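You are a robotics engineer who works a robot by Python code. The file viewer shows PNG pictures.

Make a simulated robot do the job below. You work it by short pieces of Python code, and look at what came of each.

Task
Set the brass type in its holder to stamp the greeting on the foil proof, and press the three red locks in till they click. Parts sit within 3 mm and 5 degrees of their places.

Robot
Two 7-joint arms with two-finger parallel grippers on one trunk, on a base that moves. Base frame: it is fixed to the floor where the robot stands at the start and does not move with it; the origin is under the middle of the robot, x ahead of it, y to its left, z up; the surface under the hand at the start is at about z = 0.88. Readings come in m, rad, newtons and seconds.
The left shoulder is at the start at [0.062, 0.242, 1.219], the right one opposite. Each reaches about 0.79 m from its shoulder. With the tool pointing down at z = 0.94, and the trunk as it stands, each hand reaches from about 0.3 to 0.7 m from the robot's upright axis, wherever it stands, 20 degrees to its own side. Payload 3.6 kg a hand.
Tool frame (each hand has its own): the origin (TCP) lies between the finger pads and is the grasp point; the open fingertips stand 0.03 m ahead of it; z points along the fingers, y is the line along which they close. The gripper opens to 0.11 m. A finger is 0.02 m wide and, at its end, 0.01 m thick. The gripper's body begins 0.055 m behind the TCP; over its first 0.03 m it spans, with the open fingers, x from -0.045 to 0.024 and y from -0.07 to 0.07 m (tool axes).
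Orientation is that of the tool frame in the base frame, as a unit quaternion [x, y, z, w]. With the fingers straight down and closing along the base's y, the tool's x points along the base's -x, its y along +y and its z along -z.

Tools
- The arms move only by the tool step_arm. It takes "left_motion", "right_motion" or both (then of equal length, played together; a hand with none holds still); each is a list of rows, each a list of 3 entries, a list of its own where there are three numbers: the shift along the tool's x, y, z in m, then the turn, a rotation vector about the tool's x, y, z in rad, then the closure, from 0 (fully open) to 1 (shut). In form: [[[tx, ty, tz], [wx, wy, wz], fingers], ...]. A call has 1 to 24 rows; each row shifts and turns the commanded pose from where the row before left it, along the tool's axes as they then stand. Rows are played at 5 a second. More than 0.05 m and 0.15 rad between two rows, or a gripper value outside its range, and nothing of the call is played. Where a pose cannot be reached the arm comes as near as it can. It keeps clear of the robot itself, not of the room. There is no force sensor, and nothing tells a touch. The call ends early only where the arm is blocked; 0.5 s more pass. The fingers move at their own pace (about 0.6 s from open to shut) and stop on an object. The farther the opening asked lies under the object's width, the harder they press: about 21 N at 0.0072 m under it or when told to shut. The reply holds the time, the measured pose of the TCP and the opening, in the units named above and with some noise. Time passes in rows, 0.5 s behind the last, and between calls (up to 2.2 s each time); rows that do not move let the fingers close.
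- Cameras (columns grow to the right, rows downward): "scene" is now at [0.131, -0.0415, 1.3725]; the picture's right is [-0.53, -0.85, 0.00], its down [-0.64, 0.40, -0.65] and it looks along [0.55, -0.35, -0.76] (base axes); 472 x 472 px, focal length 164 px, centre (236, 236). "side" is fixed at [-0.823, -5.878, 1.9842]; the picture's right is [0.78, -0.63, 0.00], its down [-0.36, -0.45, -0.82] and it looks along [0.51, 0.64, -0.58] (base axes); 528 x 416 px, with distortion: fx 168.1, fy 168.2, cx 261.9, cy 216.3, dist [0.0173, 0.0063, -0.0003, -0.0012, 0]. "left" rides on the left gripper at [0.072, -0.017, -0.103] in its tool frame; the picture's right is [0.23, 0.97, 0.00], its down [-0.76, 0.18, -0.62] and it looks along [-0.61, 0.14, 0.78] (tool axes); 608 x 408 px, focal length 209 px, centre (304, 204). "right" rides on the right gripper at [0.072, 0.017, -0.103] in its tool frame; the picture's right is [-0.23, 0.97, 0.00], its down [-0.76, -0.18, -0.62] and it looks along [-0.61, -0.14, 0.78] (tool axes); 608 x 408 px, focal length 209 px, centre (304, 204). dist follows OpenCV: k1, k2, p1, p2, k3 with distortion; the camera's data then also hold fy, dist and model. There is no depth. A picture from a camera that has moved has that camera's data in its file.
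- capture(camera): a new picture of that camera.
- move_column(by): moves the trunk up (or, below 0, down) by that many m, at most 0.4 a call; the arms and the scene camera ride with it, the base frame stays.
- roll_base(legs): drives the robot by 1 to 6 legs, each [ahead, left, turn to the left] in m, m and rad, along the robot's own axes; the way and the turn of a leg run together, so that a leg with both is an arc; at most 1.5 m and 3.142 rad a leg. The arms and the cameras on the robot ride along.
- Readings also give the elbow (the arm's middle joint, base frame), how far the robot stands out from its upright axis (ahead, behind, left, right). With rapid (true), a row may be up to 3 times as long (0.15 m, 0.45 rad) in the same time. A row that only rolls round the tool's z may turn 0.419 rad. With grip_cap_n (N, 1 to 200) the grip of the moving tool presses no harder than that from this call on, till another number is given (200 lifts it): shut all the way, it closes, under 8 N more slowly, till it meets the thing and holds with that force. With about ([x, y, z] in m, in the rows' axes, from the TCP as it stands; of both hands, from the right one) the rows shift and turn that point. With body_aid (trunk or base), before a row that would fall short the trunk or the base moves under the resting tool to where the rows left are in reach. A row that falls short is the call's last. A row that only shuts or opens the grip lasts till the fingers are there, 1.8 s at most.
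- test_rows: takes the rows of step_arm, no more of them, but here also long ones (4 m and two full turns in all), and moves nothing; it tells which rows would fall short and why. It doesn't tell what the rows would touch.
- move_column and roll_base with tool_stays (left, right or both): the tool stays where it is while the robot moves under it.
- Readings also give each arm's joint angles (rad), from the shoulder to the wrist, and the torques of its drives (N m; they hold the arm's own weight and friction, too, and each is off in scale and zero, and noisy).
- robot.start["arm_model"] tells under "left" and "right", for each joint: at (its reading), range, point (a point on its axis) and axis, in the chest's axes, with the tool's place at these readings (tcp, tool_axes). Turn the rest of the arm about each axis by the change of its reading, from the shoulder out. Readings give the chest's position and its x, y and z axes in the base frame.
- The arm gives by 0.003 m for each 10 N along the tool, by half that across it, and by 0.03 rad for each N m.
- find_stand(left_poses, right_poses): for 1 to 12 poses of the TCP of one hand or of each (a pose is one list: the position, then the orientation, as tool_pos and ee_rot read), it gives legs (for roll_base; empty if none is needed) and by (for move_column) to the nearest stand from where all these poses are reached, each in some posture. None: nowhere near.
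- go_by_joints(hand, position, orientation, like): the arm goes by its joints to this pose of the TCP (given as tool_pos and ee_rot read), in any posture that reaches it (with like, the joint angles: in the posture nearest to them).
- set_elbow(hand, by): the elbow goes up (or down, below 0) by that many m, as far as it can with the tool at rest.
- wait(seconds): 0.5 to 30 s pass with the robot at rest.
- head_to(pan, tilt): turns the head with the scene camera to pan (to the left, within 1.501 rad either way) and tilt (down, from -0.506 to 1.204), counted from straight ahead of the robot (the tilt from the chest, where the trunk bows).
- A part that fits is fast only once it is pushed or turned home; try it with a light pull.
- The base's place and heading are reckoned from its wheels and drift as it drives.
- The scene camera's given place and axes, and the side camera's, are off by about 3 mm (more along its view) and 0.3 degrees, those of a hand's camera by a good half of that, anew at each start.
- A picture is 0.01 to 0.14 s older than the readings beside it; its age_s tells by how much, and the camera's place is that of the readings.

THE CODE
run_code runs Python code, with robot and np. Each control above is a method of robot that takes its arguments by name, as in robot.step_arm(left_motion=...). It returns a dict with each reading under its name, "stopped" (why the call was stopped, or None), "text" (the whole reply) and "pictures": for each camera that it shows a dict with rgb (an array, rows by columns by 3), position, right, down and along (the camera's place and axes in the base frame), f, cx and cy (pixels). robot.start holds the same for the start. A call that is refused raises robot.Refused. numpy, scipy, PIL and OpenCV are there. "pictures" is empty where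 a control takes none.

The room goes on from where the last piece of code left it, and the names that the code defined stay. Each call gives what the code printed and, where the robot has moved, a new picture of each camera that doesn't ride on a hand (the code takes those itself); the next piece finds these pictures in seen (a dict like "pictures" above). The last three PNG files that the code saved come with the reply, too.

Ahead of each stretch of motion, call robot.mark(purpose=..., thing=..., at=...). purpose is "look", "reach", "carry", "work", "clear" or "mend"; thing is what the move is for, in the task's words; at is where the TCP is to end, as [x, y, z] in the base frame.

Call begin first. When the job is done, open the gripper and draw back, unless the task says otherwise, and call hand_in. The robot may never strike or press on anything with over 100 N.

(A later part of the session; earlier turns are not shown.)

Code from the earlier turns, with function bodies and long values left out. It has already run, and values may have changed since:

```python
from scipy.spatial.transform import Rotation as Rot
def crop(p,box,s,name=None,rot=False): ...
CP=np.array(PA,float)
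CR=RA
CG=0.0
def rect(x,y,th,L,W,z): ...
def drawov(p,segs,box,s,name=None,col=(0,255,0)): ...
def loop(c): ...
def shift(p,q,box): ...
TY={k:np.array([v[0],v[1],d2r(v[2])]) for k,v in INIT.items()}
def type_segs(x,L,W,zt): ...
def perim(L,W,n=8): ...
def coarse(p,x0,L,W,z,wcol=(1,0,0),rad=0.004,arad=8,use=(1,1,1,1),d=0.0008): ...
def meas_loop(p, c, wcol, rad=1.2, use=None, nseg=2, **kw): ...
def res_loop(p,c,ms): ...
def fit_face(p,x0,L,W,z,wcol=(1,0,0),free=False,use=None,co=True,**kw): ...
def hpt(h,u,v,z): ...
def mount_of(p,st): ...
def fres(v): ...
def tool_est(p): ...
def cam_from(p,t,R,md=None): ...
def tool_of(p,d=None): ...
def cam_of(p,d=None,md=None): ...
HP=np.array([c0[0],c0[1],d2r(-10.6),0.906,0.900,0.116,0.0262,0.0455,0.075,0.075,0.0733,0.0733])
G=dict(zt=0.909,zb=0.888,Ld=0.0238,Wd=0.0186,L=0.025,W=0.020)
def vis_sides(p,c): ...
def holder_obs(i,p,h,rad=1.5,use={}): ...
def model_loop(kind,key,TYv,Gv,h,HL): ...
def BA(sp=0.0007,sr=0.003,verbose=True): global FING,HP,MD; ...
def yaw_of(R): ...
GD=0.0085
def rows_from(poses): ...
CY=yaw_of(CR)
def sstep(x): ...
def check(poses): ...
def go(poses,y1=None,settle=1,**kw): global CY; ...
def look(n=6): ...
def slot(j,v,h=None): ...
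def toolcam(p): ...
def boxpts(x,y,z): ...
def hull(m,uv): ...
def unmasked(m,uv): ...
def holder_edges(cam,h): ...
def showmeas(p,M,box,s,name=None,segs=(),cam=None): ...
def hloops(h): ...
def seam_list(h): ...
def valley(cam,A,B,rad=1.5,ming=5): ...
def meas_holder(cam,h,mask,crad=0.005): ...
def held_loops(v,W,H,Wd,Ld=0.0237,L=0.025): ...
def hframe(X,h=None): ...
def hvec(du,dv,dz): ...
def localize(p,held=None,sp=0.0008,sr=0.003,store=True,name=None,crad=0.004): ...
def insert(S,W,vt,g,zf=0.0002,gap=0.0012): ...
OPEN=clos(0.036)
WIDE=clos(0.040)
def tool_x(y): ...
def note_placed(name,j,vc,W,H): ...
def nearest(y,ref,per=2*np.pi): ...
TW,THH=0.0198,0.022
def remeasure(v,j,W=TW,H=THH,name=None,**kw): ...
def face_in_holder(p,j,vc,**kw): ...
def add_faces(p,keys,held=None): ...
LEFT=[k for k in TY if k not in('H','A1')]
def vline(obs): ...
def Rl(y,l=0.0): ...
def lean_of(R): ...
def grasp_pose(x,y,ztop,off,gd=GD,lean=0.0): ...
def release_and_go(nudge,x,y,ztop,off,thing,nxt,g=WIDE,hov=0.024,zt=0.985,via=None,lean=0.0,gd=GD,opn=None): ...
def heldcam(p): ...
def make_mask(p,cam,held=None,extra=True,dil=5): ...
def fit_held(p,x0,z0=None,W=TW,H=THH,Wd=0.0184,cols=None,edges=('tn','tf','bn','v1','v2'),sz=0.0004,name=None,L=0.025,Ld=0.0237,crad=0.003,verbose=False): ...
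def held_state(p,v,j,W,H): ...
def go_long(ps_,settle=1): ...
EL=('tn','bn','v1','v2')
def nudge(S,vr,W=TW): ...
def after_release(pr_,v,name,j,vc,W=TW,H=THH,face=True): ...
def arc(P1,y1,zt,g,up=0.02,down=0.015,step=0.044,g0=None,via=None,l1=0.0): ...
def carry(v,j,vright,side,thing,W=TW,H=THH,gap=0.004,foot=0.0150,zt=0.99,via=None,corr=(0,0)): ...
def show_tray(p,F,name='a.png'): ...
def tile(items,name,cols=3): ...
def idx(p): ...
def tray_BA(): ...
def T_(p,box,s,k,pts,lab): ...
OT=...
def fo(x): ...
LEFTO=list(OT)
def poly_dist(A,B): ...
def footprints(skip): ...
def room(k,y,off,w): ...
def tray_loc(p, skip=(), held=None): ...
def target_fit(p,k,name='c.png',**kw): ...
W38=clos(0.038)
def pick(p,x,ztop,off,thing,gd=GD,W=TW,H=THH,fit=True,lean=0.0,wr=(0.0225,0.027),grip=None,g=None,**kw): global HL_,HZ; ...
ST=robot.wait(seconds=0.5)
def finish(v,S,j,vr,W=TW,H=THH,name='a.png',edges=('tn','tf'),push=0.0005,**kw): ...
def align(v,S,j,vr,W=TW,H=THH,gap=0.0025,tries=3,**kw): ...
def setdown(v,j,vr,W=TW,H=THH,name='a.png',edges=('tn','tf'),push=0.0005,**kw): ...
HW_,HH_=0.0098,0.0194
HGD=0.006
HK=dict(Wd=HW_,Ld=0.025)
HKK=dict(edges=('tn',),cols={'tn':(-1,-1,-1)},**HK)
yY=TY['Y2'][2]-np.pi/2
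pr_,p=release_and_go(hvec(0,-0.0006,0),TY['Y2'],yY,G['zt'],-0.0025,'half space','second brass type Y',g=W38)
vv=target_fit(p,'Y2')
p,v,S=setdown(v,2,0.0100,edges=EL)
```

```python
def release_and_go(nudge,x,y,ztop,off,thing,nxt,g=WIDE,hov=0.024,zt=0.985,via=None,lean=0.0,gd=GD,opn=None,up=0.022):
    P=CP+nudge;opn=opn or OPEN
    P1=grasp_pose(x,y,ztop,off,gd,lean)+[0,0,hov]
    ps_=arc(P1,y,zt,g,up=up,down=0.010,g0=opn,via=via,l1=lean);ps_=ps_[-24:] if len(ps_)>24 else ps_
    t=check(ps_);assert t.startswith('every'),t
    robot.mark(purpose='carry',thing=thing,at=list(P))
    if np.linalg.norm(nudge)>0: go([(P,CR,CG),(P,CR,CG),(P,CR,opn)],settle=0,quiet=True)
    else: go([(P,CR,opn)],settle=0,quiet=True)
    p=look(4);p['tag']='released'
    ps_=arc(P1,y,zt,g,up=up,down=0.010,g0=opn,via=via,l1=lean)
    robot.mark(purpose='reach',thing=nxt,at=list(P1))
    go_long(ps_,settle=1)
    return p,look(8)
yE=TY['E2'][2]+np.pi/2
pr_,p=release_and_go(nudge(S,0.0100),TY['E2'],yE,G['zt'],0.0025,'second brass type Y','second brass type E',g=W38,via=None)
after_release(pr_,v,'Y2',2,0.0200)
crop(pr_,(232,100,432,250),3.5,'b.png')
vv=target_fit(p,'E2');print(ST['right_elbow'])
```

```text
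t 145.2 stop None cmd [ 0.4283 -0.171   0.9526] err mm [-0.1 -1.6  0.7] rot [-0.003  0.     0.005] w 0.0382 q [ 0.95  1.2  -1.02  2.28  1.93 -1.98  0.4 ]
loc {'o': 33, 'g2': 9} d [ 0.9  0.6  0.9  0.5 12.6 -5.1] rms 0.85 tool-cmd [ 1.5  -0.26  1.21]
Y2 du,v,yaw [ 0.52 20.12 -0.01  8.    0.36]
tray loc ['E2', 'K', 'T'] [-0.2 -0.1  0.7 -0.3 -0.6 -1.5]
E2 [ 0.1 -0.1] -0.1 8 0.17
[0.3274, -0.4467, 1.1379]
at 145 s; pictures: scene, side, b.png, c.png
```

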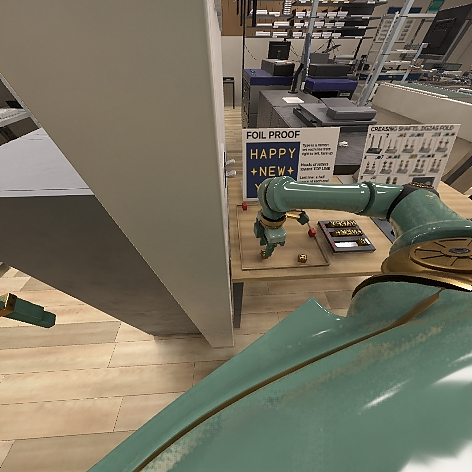

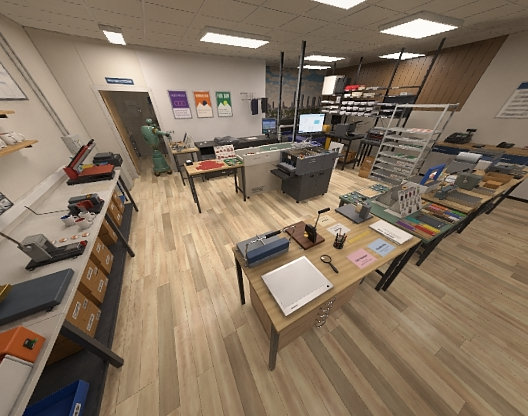

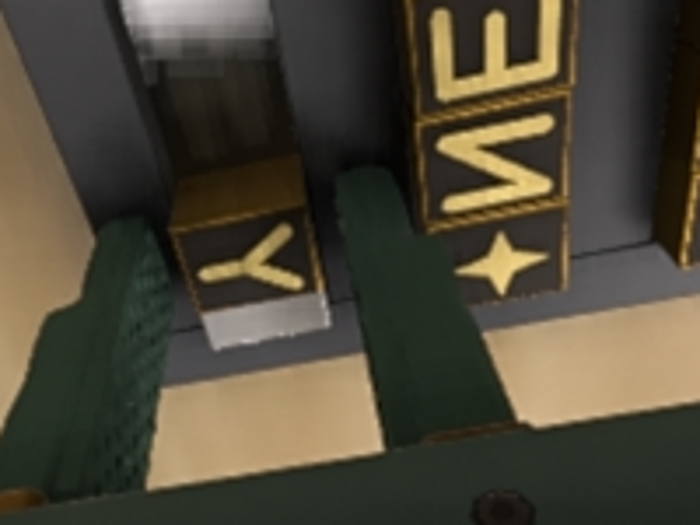

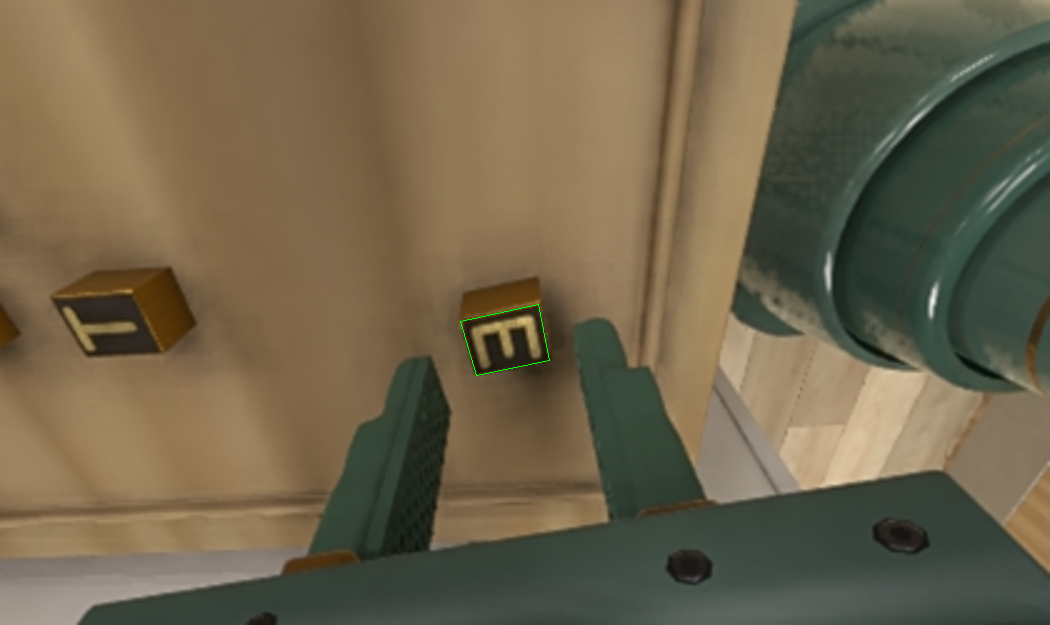

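```python
def seam_list(h):
    c=hloops(h)['s'];out=[];T=h[8]+h[9]
    spans=[(h[7]+h[6]/2,h[9]),(h[6]/2,h[7]-h[6]/2),(-h[7]+h[6]/2,-h[6]/2),(-h[8],-h[7]-h[6]/2)]
    for a0,b0 in spans:
        ed=np.linspace(a0+0.002,b0-0.002,4)
        for a,b in zip(ed[:-1],ed[1:]):
            out.append((1,(h[9]-b)/T,(h[9]-a)/T));out.append((3,(a+h[8])/T,(b+h[8])/T))
    return c,out
q,v=pick(p,vv,G['zt'],0.0025,'second brass type E');LEFT.remove('E2')
p=carry(v,2,0.0303,1,'second brass type E')
p,v,S=setdown(v,2,0.0300)
yA=TY['A2'][2]+np.pi/2
pr_,p=release_and_go(nudge(S,0.0300),TY['A2'],yA,G['zt'],0.0025,'second brass type E','second brass type A',g=W38)
after_release(pr_,v,'E2',2,0.0400)
crop(pr_,(182,60,382,230),3.5,'b.png')
vv=target_fit(p,'A2');print(room('A2',yA,0.0025,0.038),ST['right_elbow'])
```

```text
t 146.7 stop None cmd [ 0.429  -0.1694  0.9272] err mm [1.3 0.5 1.1] rot [-0.001 -0.001  0.007] w 0.0249 q [ 0.89  1.17 -1.03  2.24  1.83 -1.92  0.37]
held mm [ 3.04  0.02 19.48] deg [-1.3  0.1] tn-0.0 tn0.0 tf0.8 bn-0.1 bn-0.3 v10.0 v2-0.0
t 149.8 stop None cmd [ 0.3907 -0.5058  0.9498] err mm [ 1.1 -2.2  0. ] rot [-0.002  0.006 -0.002] w 0.0249 q [ 1.02  2.03 -1.47  1.88  2.03 -1.18 -0.91]
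loc {'o': 26, 'g2': 6, 'f2': 2, 's': 13} d [-0.3  0.9 -0.5 -0.  -7.6 -1.4] rms 0.93 tool-cmd [-0.02 -1.79 -0.96]
held mm [ 3.18  0.   19.4 ] deg [0.3 0. ] tn-0.1 tn-0.1 tf0.2 tf0.0
  line 2 du 0.44 (foot 0.49); right side top 32.40 foot 32.27; over floor 14.12 mm; yaw -0.16 deg
loc {'o': 26, 'g2': 6, 'f2': 2, 's': 13} d [-0.1  0.8 -0.4 -0.2 -7.2 -2.7] rms 1.2 tool-cmd [ 0.71 -2.16  0.42]
held mm [ 3.16 -0.   19.4 ] deg [0.3 0. ] tn-0.1 tn-0.0 tf0.2 tf0.0
  line 2 du 0.82 (foot 0.87); right side top 32.42 foot 32.29; over floor 14.39 mm; yaw -0.15 deg
loc {'o': 26, 'g2': 5, 'f2': 2, 's': 11} d [-0.   0.1  0.5 -1.7 -6.1 -6.1] rms 0.79 tool-cmd [ 1.07 -1.34  0.03]
held mm [ 3.17 -0.   19.4 ] deg [0.3 0. ] tn-0.1 tn-0.0 tf0.2 tf-0.0
  line 2 du 0.32 (foot 0.36); right side top 33.50 foot 33.39; over floor 12.61 mm; yaw 0.17 deg
t 151.8 stop None cmd [ 0.3887 -0.509   0.9347] err mm [ 0.7 -0.2  2.7] rot [ 0.001 -0.004  0.007] w 0.0249 q [ 1.04  2.02 -1.52  1.88  2.   -1.15 -0.92]
loc {'o': 23, 'g2': 6, 'f2': 2, 's': 7} d [ -0.4   0.3  -1.6   0.7 -10.9  -1.9] rms 0.98 tool-cmd [0.57 0.28 0.74]
held mm [ 3.16 -0.   19.4 ] deg [0.3 0. ] tn-0.1 tn-0.0 tf0.2 tf-0.0
  line 2 du -0.39 (foot -0.23); right side top 31.16 foot 31.16; over floor 0.70 mm; yaw 0.44 deg
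[0.24, 11.75, 6.71, -0.92, 0.03, -0.84, -0.14]
t 156.0 stop None cmd [ 0.6197 -0.2586  0.9526] err mm [1.5 1.3 1.4] rot [-0.004  0.002  0.003] w 0.0378 q [ 1.14  1.03 -0.99  1.42  1.94 -1.99 -0.99]
loc {'o': 19, 'g2': 5, 'f2': 3, 's': 7} d [ -1.2  -0.6  -0.4  -0.8 -12.6  -1. ] rms 0.79 tool-cmd [-1.54 -0.49  0.45]
E2 du,v,yaw [-0.31 40.05  0.28  8.    0.49]
tray loc ['A2', 'K'] [-0.6 -0.1  0.   0.1  0.4  0.1]
A2 [0. 0.] 1.5 8 0.27
{'HA': np.float64(7.8)} [0.3694, -0.4006, 1.1355]
at 156 s; pictures: scene, side, a.png, b.png, c.png
```

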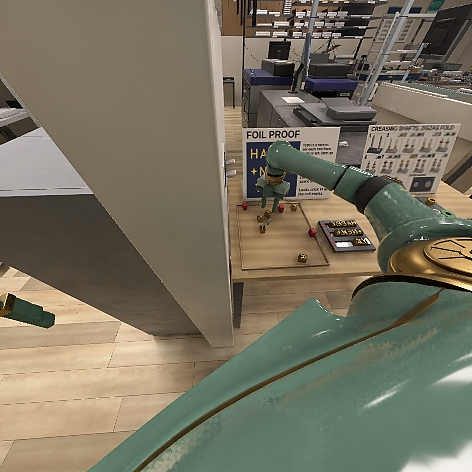

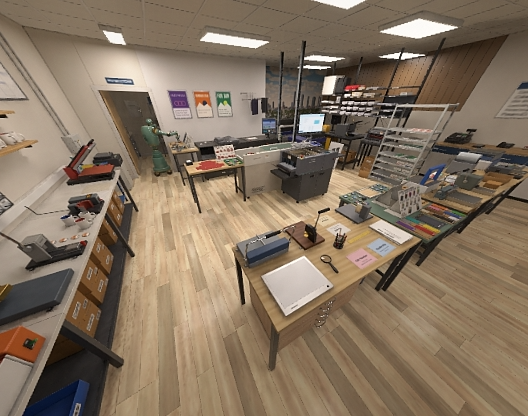

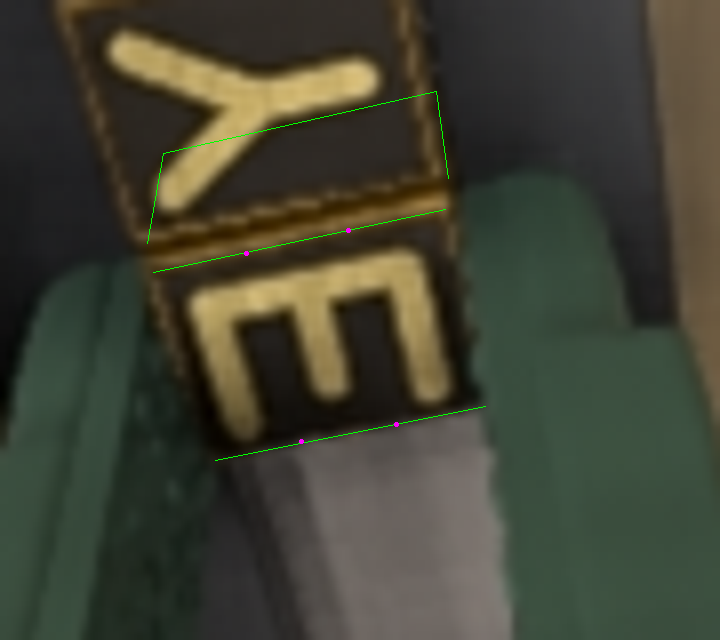

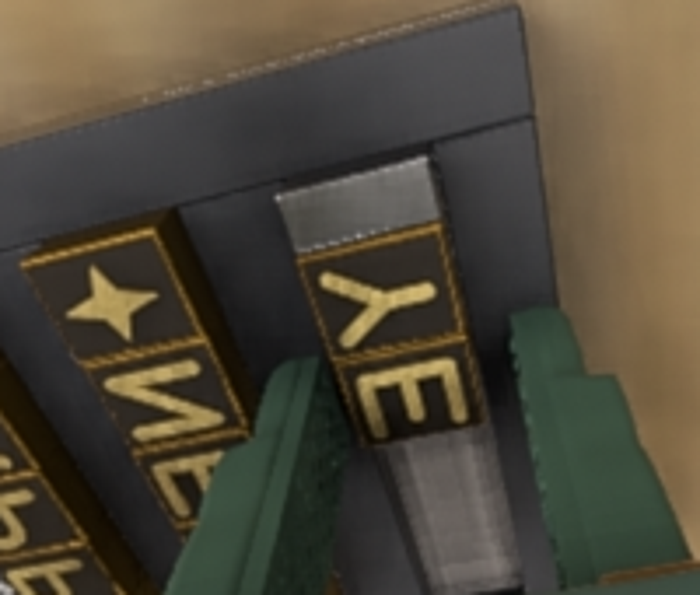

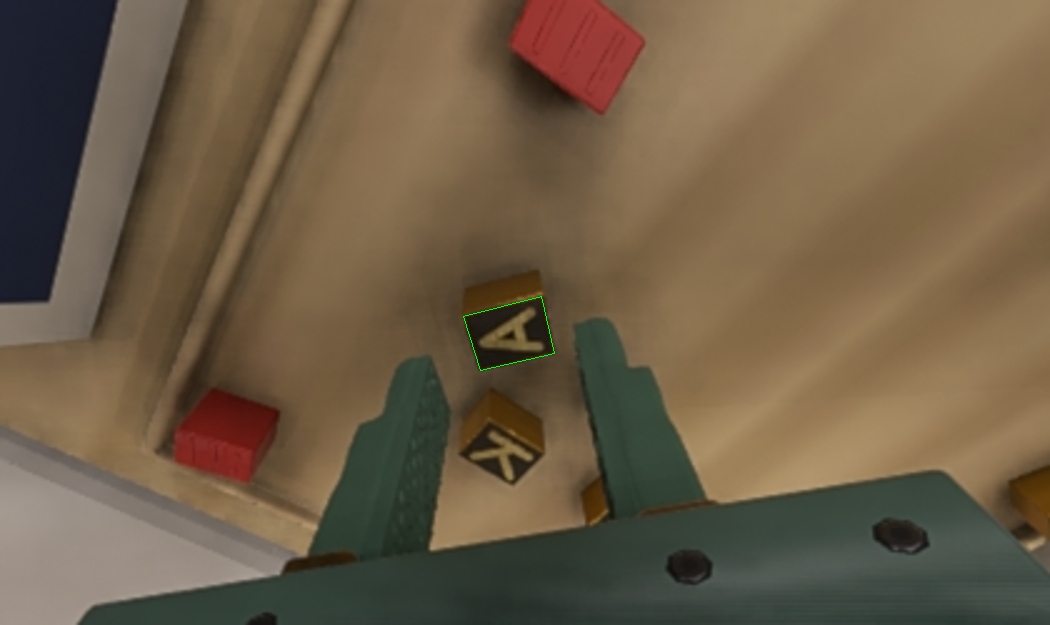

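```python
def align(v,S,j,vr,W=TW,H=THH,gap=0.0025,tries=3,**kw):
    p=None
    for k in range(tries):
        if abs(S['dub'])<0.0006 and S['zb']<0.0175: break
        r=S['vb']-W/2
        go([(CP+hvec(-0.8*S['dub'],vr+gap-r,min(0,0.013-S['zb'])),Rot.from_euler('z',-S['dyaw'])*CR,CG)],settle=1,quiet=True)
        p,v,S=remeasure(v,j,W,H,**kw)
    return p,v,S
pA2=p
q,v=pick(p,vv,G['zt'],0.0025,'second brass type A');LEFT.remove('A2')
p=carry(v,2,0.0503,1,'second brass type A')
p,v,S=setdown(v,2,0.0500)
yR=nearest(TY['R'][2]+np.pi/2,CY);print(np.degrees(yR))
pr_,p=release_and_go(nudge(S,0.0500),TY['R'],yR,G['zt'],0.0025,'second brass type A','brass type R',g=W38,zt=0.98)
after_release(pr_,v,'A2',2,0.0600)
crop(pr_,(182,40,382,230),3.2,'b.png')
vv=target_fit(p,'R');print(ST['right_elbow'])
```

```text
t 157.5 stop None cmd [ 0.619  -0.2594  0.927 ] err mm [-0.2  2.1 -1.2] rot [-0.004  0.002  0.002] w 0.025 q [ 1.09  1.01 -0.98  1.4   1.88 -1.92 -1.05]
held mm [ 3.62  0.08 18.98] deg [-0.9  0. ] tn-0.0 tn0.0 tf0.2 tf0.1 bn-0.1 bn-0.2 v10.0 v2-0.0
t 160.2 stop None cmd [ 0.3946 -0.4856  0.9493] err mm [ 1.3 -3.1  2. ] rot [ 0.001 -0.004  0.004] w 0.0249 q [ 1.01  2.02 -1.44  1.94  2.   -1.19 -0.84]
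loc {'o': 53, 'g0': 2, 'g2': 4, 'f2': 2, 's': 8} d [ -0.1  -0.4  -1.2  -0.4 -10.1  -1.2] rms 1.31 tool-cmd [ 0.56 -2.59  1.1 ]
held mm [ 3.47 -0.   18.9 ] deg [0.3 0. ] tn-0.1 tn-0.0 tf0.1 tf0.0
  line 2 du 1.47 (foot 1.62); right side top 52.11 foot 52.10; over floor 16.17 mm; yaw 0.16 deg
loc {'o': 44, 'g0': 2, 'g2': 4, 'f2': 2, 's': 10} d [ -0.3   0.4  -0.5  -0.6 -12.    1. ] rms 1.4 tool-cmd [ 0.62 -1.91  1.65]
held mm [ 3.47  0.   18.88] deg [ 0.2 -0. ] tn-0.1 tn-0.0 tf0.1 tf0.1
  line 2 du 0.09 (foot 0.25); right side top 53.19 foot 53.22; over floor 13.57 mm; yaw -0.23 deg
t 161.6 stop None cmd [ 0.3925 -0.4886  0.9325] err mm [0.3 0.9 1.8] rot [ 0.001 -0.002  0.003] w 0.0249 q [ 1.    2.   -1.48  1.92  1.96 -1.13 -0.84]
loc {'o': 46, 'g0': 2, 'g2': 5, 'f2': 2, 's': 8} d [ -0.4  -0.1  -1.2   0.1 -11.9  -0.5] rms 1.22 tool-cmd [0.86 0.69 0.9 ]
held mm [ 3.46  0.   18.89] deg [0.3 0. ] tn-0.1 tn-0.0 tf0.1 tf0.0
  line 2 du -0.34 (foot -0.19); right side top 52.10 foot 52.13; over floor -0.77 mm; yaw 0.18 deg
[1.6, 12.42, 7.75, -0.66, -0.2, -0.07, -0.08]
-27.64019634091218
t 166.3 stop None cmd [ 0.3832 -0.2945  0.9526] err mm [ 0.1 -0.4  2.5] rot [ 0.  0. -0.] w 0.0378 q [ 0.55  1.8  -0.87  2.4   1.77 -1.34  1.91]
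loc {'o': 44, 'g2': 6, 'f2': 3, 's': 10} d [ -0.4   0.5  -0.5  -0.2 -12.7  -1.2] rms 1.3 tool-cmd [-0.47  0.43 -0.23]
A2 du,v,yaw [-1.08 60.16  0.19  6.    0.12]
tray loc ['R'] [-0.1 -0.2  0.2 -0.2  0.  -0. ]
R [0. 0.] 0.9 8 0.26
[0.2256, -0.5056, 1.2692]
at 166 s; pictures: scene, side, a.png, b.png, c.png
```

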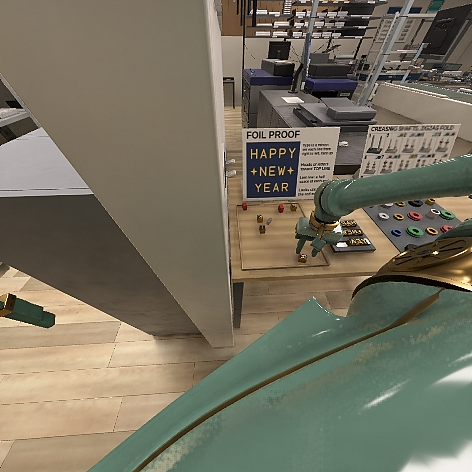

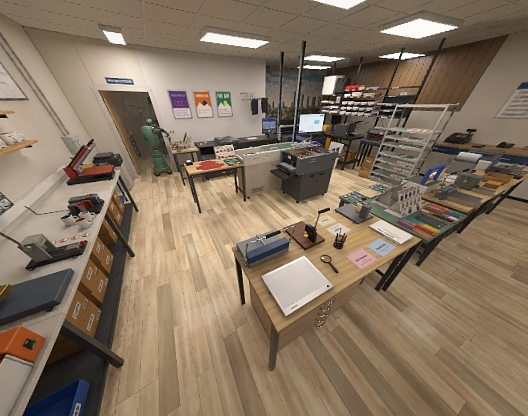

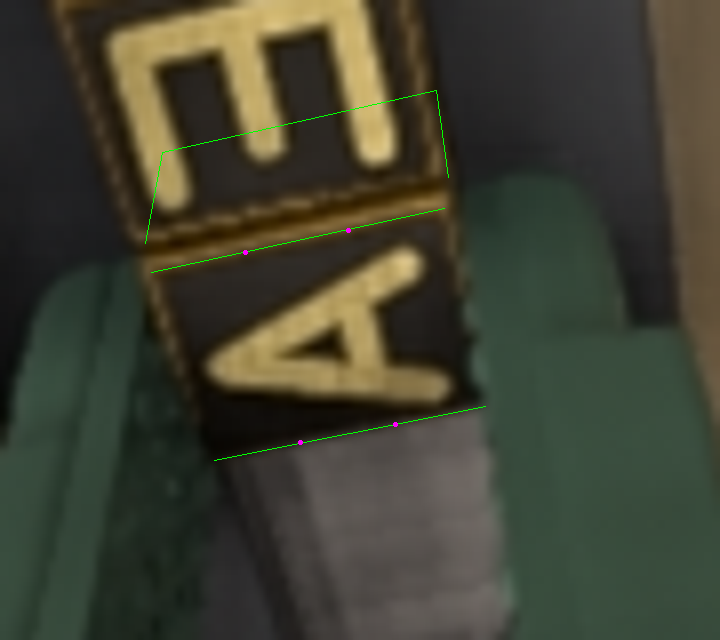

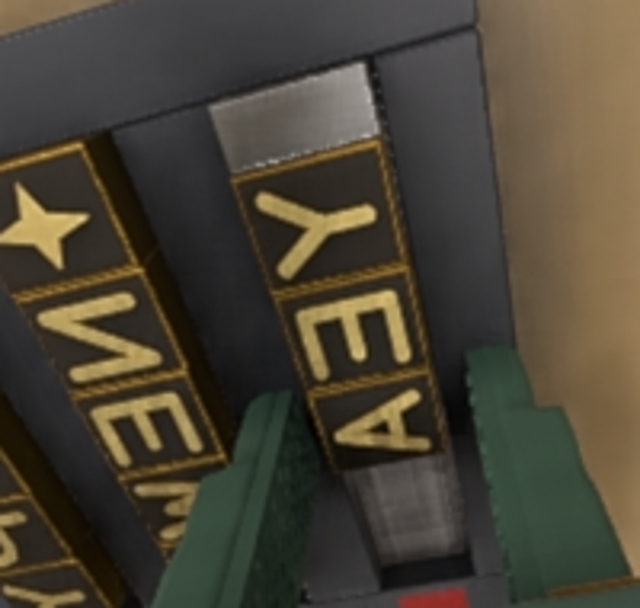

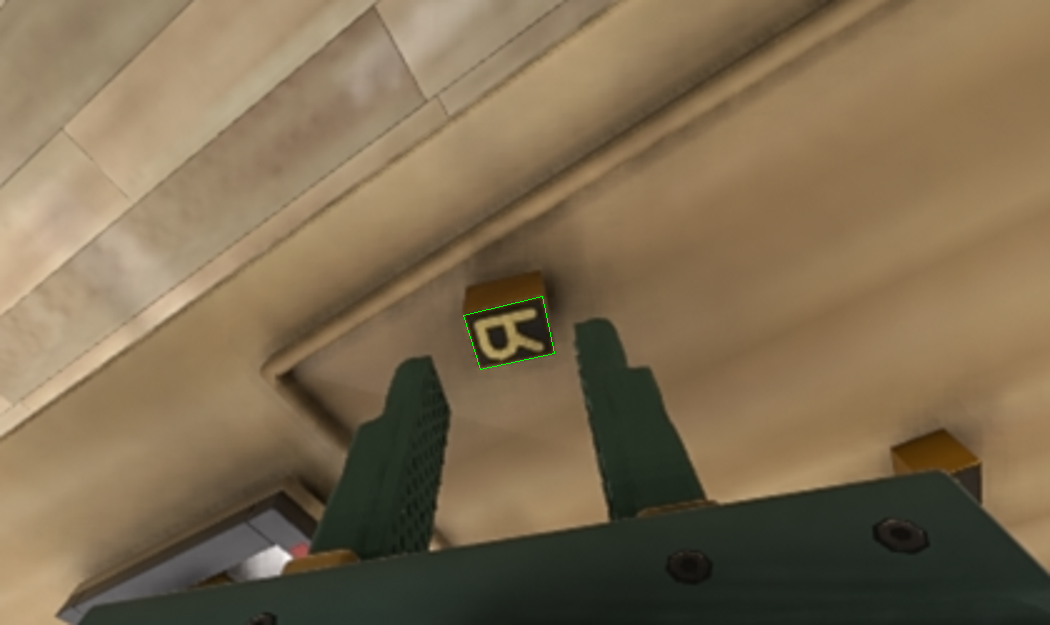

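```python
q,v=pick(p,vv,G['zt'],0.0025,'brass type R');LEFT.remove('R')
p=carry(v,2,0.0703,1,'brass type R',zt=0.98)
p,v,S=setdown(v,2,0.0700)
yH=OT['HA'][2]+np.pi/2;print(np.degrees(yH),room('HA',yH,0.0065,0.038))
pr_,p=release_and_go(nudge(S,0.0700),OT['HA'],yH,G['zb']+HH_,0.0065,'brass type R','second half space',g=W38,gd=HGD)
after_release(pr_,v,'R',2,0.0800)
crop(pr_,(182,20,382,230),3,'b.png')
tray_loc(p)
vv,n,e=fit_face(cam_of(p),OT['HA'],0.025,HW_,G['zb']+HH_,wcol=(1,0,-1));print(vv,OT['HA'],n,e)
drawov(cam_of(p),loop(rect(*vv,G['zb']+HH_)),(100,20,520,270),2.5,'c.png');pHA=p
```

```text
t 167.6 stop None cmd [ 0.3837 -0.2937  0.9266] err mm [1.  0.4 2.2] rot [ 0.     0.002 -0.001] w 0.0248 q [ 0.52  1.73 -0.9   2.37  1.68 -1.32  1.91]
held mm [ 3.57  0.14 20.  ] deg [-1.2 -0. ] tn0.1 tn-0.1 tf0.3 tf0.2 bn-0.2 bn-0.1 v1-0.3 v20.2
t 171.6 stop None cmd [ 0.3984 -0.4661  0.9503] err mm [ 0.5 -0.2  2.1] rot [-0.004 -0.001  0.004] w 0.0248 q [ 0.95  2.01 -1.37  2.    1.98 -1.19 -0.74]
loc {'o': 44, 'g0': 3, 'g2': 2, 's': 6} d [ 0.1  0.7 -0.3  0.3 -7.9  0.9] rms 1.09 tool-cmd [-0.05 -0.02  1.27]
held mm [ 3.71  0.   19.76] deg [ 1.2 -0. ] tn-0.3 tn-0.1 tf0.2 tf0.3
  line 2 du 0.22 (foot 0.32); right side top 74.12 foot 73.64; over floor 16.52 mm; yaw 0.27 deg
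t 172.5 stop None cmd [ 0.3973 -0.4703  0.9338] err mm [0.3 0.8 0.8] rot [ 0.     0.    -0.003] w 0.0248 q [ 0.94  1.99 -1.42  1.98  1.94 -1.13 -0.75]
loc {'o': 27, 'g0': 3, 'g2': 2, 'f2': 2, 's': 6} d [ 0.8 -0.1  1.1  4.2 -3.3  1. ] rms 0.57 tool-cmd [0.89 0.75 1.86]
held mm [ 3.66 -0.   19.73] deg [ 0.8 -0. ] tn-0.2 tn-0.1 tf0.2 tf0.2
  line 2 du 0.55 (foot 0.58); right side top 70.83 foot 70.63; over floor 0.60 mm; yaw -0.28 deg
[1.28, 12.58, 8.25, -0.45, -0.09, -0.16, -0.08]
40.39995993575107 {'K': np.float64(8.1)}
t 176.1 stop None cmd [ 0.5854 -0.2466  0.9523] err mm [ 3.2  0.2 -1.1] rot [-0.002  0.006 -0.001] w 0.038 q [ 1.07  1.09 -0.95  1.6   1.97 -2.01  0.7 ]
loc {'o': 43, 'g0': 2, 'g2': 4, 'f2': 3, 's': 5} d [-0.7 -0.5 -0.4 -1.3 -7.6 -1.6] rms 1.16 tool-cmd [-0.38  0.27  0.18]
R du,v,yaw [-0.68 80.13 -0.37  6.    0.18]
[ 0.5803 -0.2511 -0.8668  0.025   0.0098] [ 0.5804 -0.2508 -0.8657] 8 0.26670470842092364
at 176 s; pictures: scene, side, a.png, b.png, c.png
```

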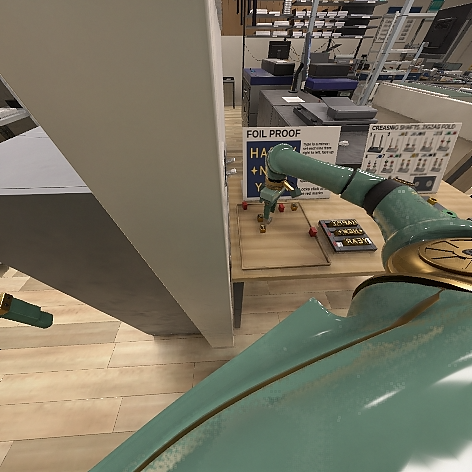

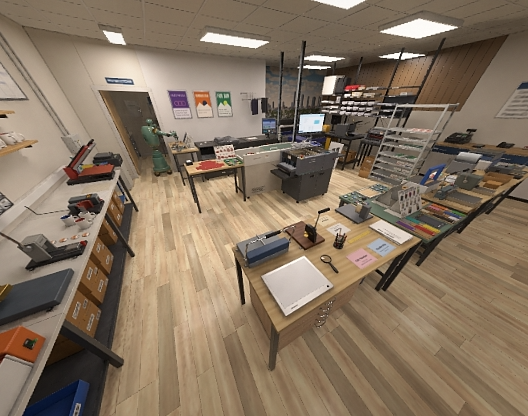

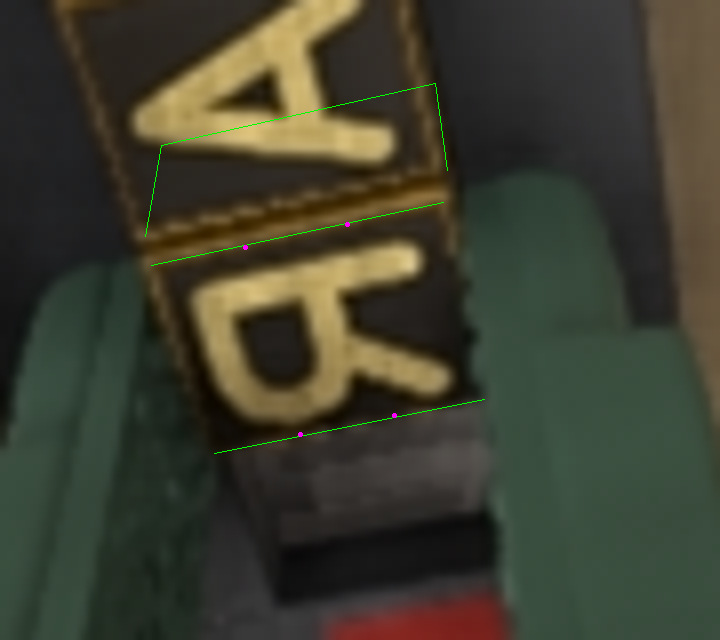

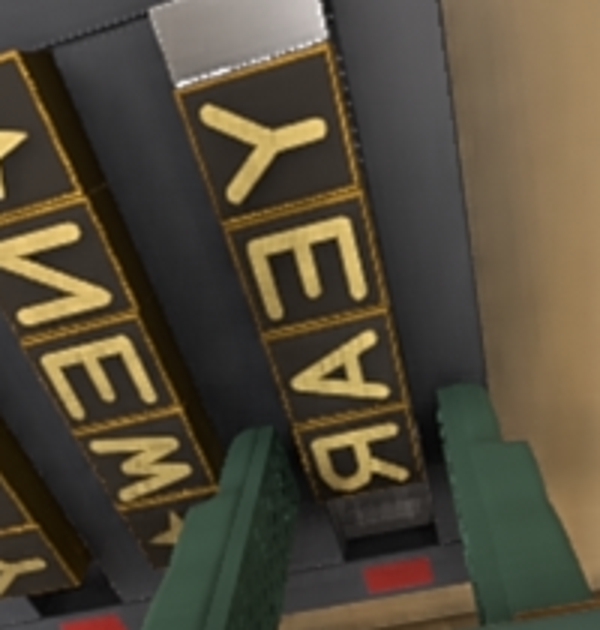

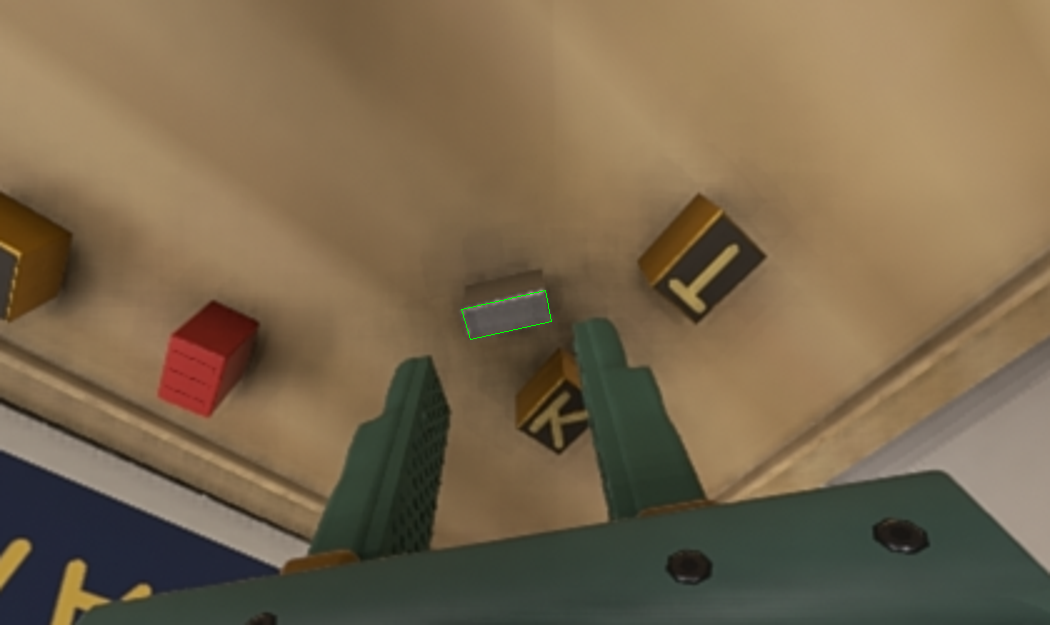

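```python
q,v=pick(p,vv,G['zb']+HH_,0.0065,'second half space',gd=HGD,W=HW_,H=HH_,edges=('tn','tf'),cols={'tn':(1,0,-1),'tf':(1,0,-1)},name='b.png',**HK);LEFTO.remove('HA')
assert 0.004<v[0]<0.010
p=carry(v,2,0.0903,1,'second half space',W=HW_,H=HH_,zt=0.985)
v=fit_held(p,v[0],W=HW_,H=HH_,crad=0.0006,name='a.png',**HKK);S=held_state(p,v,2,HW_,HH_)
showmeas(p,p['M'].values(),(60,0,430,260),3.2,'c.png',sum([loop(c) for k,c in hloops(HP).items() if k[0] in 'go'],[]),cam_of(p))
```

```text
t 177.5 stop None cmd [ 0.5825 -0.2471  0.9293] err mm [1.  0.9 0.3] rot [-0.001  0.008 -0.001] w 0.0242 q [ 1.02  1.09 -0.95  1.6   1.91 -1.94  0.66]
held mm [ 5.86  0.   23.04] deg [-0.1 -0.1] tn-0.0 tn0.2 tf-0.2
t 180.1 stop None cmd [ 0.4016 -0.4491  0.9507] err mm [ 0.8 -0.   0.4] rot [-0.    -0.003  0.004] w 0.0246 q [ 0.89  2.   -1.31  2.03  1.97 -1.18 -0.69]
loc {'o': 37, 'g0': 3, 'f0': 1, 's': 6} d [-0.  -0.9 -0.6  3.5 -0.9 -2.7] rms 0.24 tool-cmd [ 1.39 -1.    0.28]
held mm [ 6.05 -0.   23.06] deg [-0.  -0.1] tn-0.2 tn0.2
  line 2 du 1.66 (foot 1.69); right side top 93.51 foot 93.61; over floor 15.22 mm; yaw 0.12 deg
at 180 s; pictures: scene, side, b.png, a.png, c.png
```

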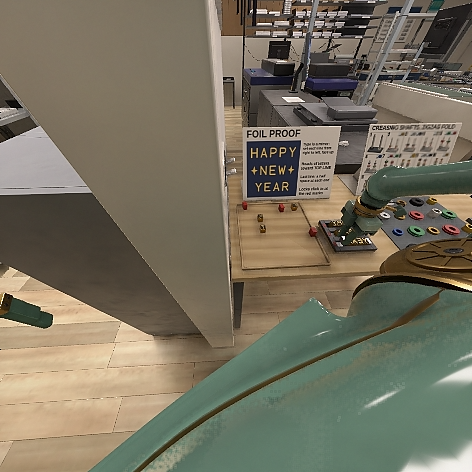

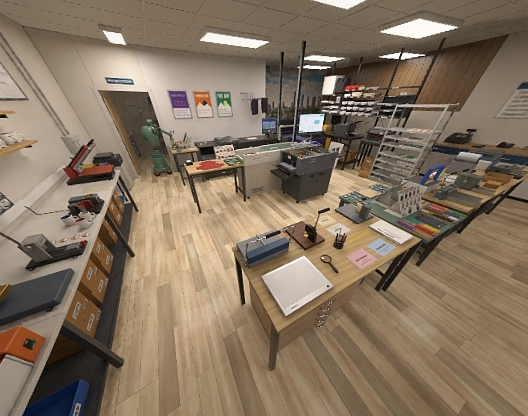

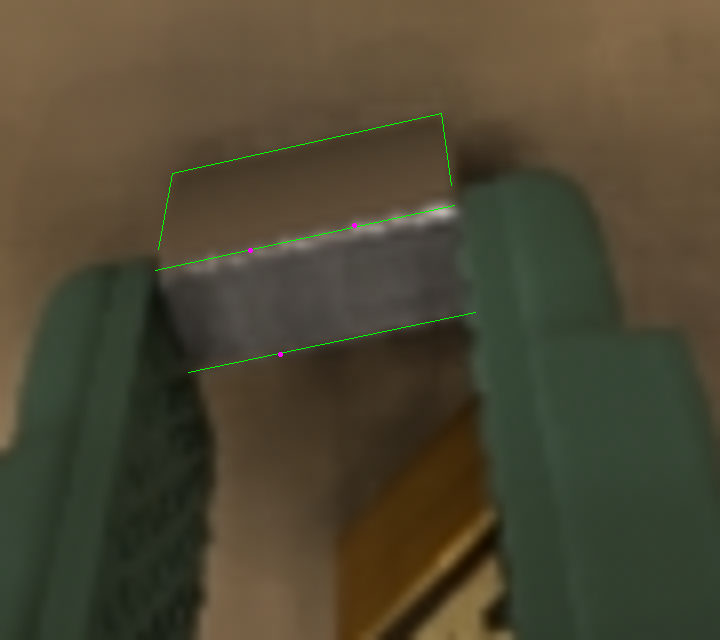

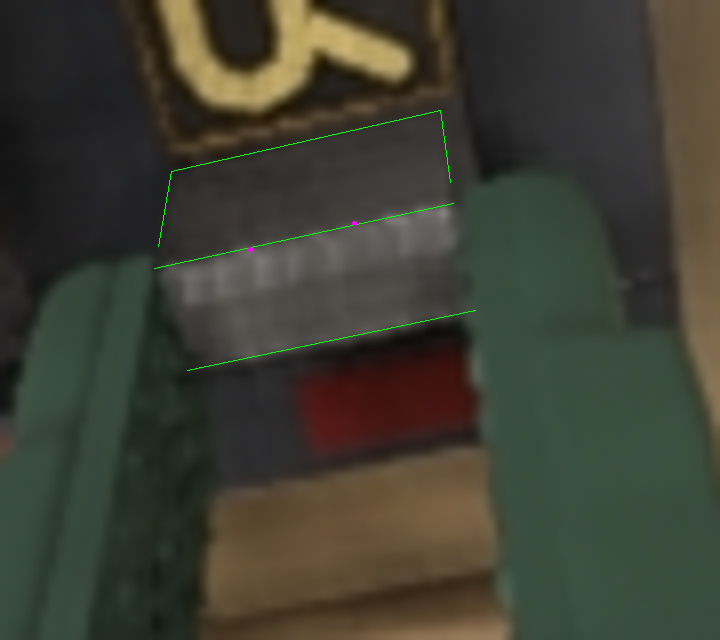

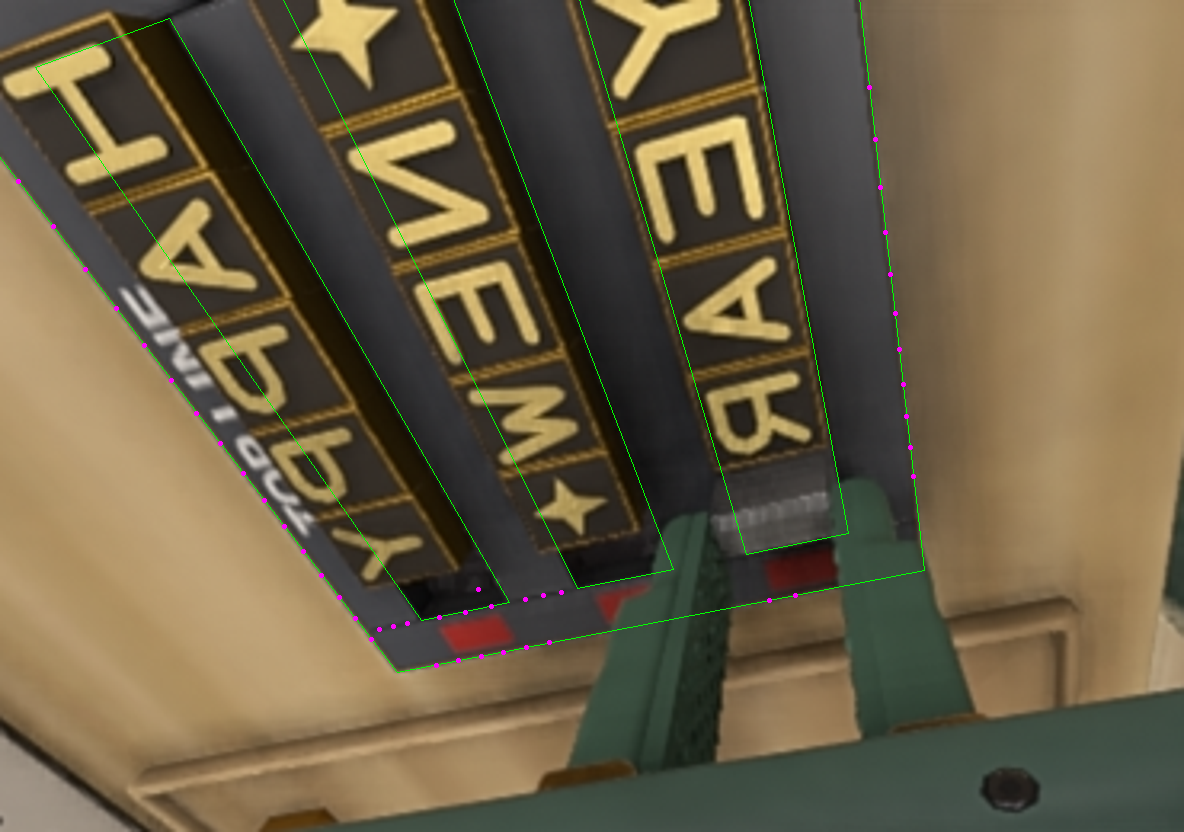

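```python
for j,vs_ in [(2,[0.04,0.06,0.08]),(1,[0.03,0.05,0.07,0.09]),(0,[0.05,0.07,0.09])]:
    print(j,[face_in_holder(p,j,x).tolist() for x in vs_])
```

```text
2 [[0.07, 39.7, 0.14, 8.0, 0.48], [0.02, 59.68, 0.32, 8.0, 0.48], [0.04, 79.65, -1.72, 8.0, 0.53]]
1 [[-0.08, 29.72, 0.13, 8.0, 0.33], [0.35, 49.7, -0.08, 8.0, 0.27], [0.45, 69.74, -0.33, 7.0, 0.33], [0.42, 89.67, -0.0, 6.0, 0.41]]
0 [[0.26, 49.82, -0.06, 8.0, 0.06], [0.59, 69.81, -0.04, 8.0, 0.06], [0.19, 89.74, -0.34, 7.0, 0.25]]
at 180 s; pictures: none, as the robot has not moved
```

```python
p,v,S=setdown(v,2,0.0899,W=HW_,H=HH_,**HKK)
```

```text
held mm [ 6.05 -0.   23.06] deg [-0.  -0.1] tn-0.2 tn0.2
  line 2 du 1.66 (foot 1.69); right side top 93.51 foot 93.60; over floor 15.22 mm; yaw 0.12 deg
loc {'o': 38, 'g0': 3, 's': 6} d [ 0.8 -0.5  0.9  3.6 -1.8 -2.1] rms 0.31 tool-cmd [ 1.69 -1.02  0.92]
held mm [ 6.05 -0.   23.06] deg [-0.  -0.1] tn-0.2 tn0.2
  line 2 du 0.62 (foot 0.65); right side top 92.33 foot 92.42; over floor 13.65 mm; yaw 0.10 deg
loc {'o': 38, 'g0': 3, 's': 6} d [-0.4 -0.7  0.2  2.7 -2.5 -1.3] rms 0.26 tool-cmd [ 1.51 -1.12  1.52]
held mm [ 6.03  0.   23.06] deg [-0.  -0.1] tn-0.2 tn0.2
  line 2 du -0.06 (foot -0.03); right side top 92.20 foot 92.29; over floor 13.60 mm; yaw 0.11 deg
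t 182.0 stop None cmd [ 0.3991 -0.4527  0.9343] err mm [ 1.8 -0.7  3.3] rot [-0.    -0.003 -0.002] w 0.0246 q [ 0.88  1.98 -1.35  2.02  1.94 -1.13 -0.7 ]
loc {'o': 38, 'g0': 3, 'g2': 2, 's': 6} d [-0.3 -0.3  0.8  4.4 -4.1  0. ] rms 0.39 tool-cmd [ 1.34 -0.87  3.13]
held mm [ 6.69 -0.   23.06] deg [-0. -0.] tn-0.0 tn0.0
  line 2 du -0.24 (foot -0.19); right side top 88.96 foot 89.09; over floor 1.59 mm; yaw -0.42 deg
[1.4, 11.83, 7.31, -0.53, -0.21, 0.03, -0.05]
at 182 s; pictures: scene, side, a.png
```

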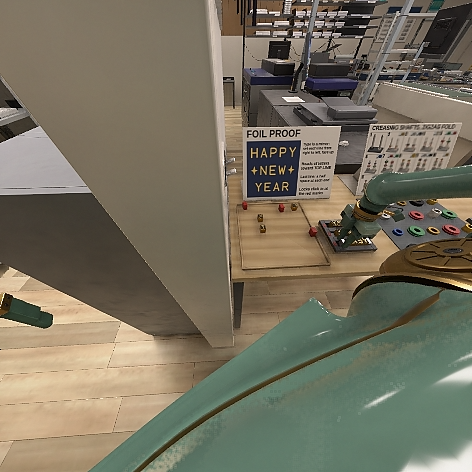

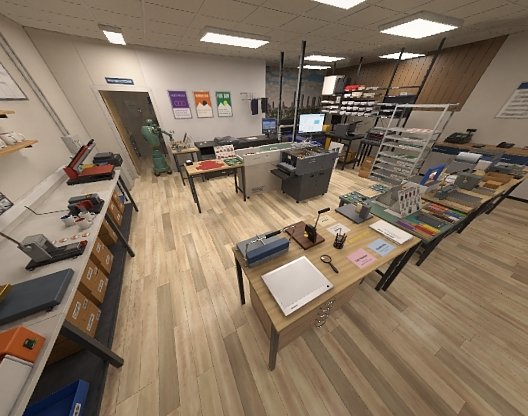

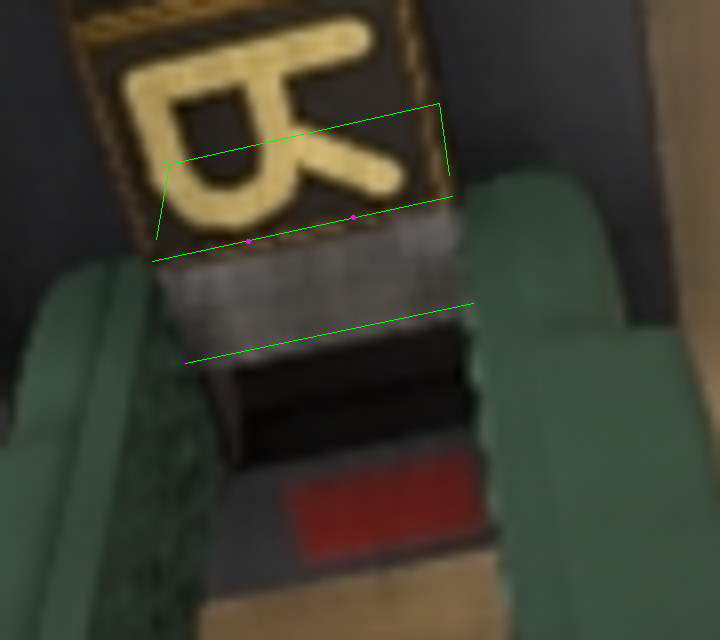

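```python
LW,LH=0.0156,0.0274;LGD=0.011;LOFF=0.004;RG=(-1,1,0)
LK=dict(Wd=LW-0.0004,Ld=0.0246,cols={k:RG for k in('tn','tf','bn','v1','v2')})
def lock_fit(p,k,name='c.png'):
    tray_loc(p)
    vv,n,e=fit_face(cam_of(p),OT[k],0.025,LW,G['zb']+LH,wcol=RG,free=True);print(vv,OT[k],n,e)
    c=cam_of(p);drawov(c,loop(rect(*vv,G['zb']+LH))+loop(rect(*vv,G['zb'])),(240,100,370,210),7,name)
    assert n>=6;return vv
yL=OT['L1'][2]+np.pi/2
pr_,p=release_and_go(hvec(0,-0.0002,-0.0013),OT['L1'],yL,G['zb']+LH,LOFF,'second half space','red lock',g=W38,gd=LGD,hov=0.026,zt=0.972)
after_release(pr_,v,'HA',2,0.0950,W=HW_,H=HH_,face=False)
crop(pr_,(82,0,382,240),3.5,'b.png')
vv=lock_fit(p,'L1');pL1=p
```

```text
t 184.4 stop None cmd [ 0.4783 -0.3827  0.9573] err mm [0.6 1.4 1.2] rot [-0.001  0.004 -0.004] w 0.0387 q [ 0.79  1.71 -0.98  1.93  2.   -1.49 -0.42]
loc {'o': 36, 'g0': 3, 'g2': 3, 's': 6} d [ 0.  -0.7 -0.7  0.9 -5.2 -3.2] rms 0.64 tool-cmd [ 1.58 -1.07  0.48]
tray loc ['F'] [ 0.9 -0.6  0.7 -0.4 -1.8 -1.1]
[ 0.4779 -0.3866 -0.1369  0.0251  0.0156] [ 0.4777 -0.3867 -0.1421] 6 0.03234077560197882
at 184 s; pictures: scene, side, b.png, c.png
```

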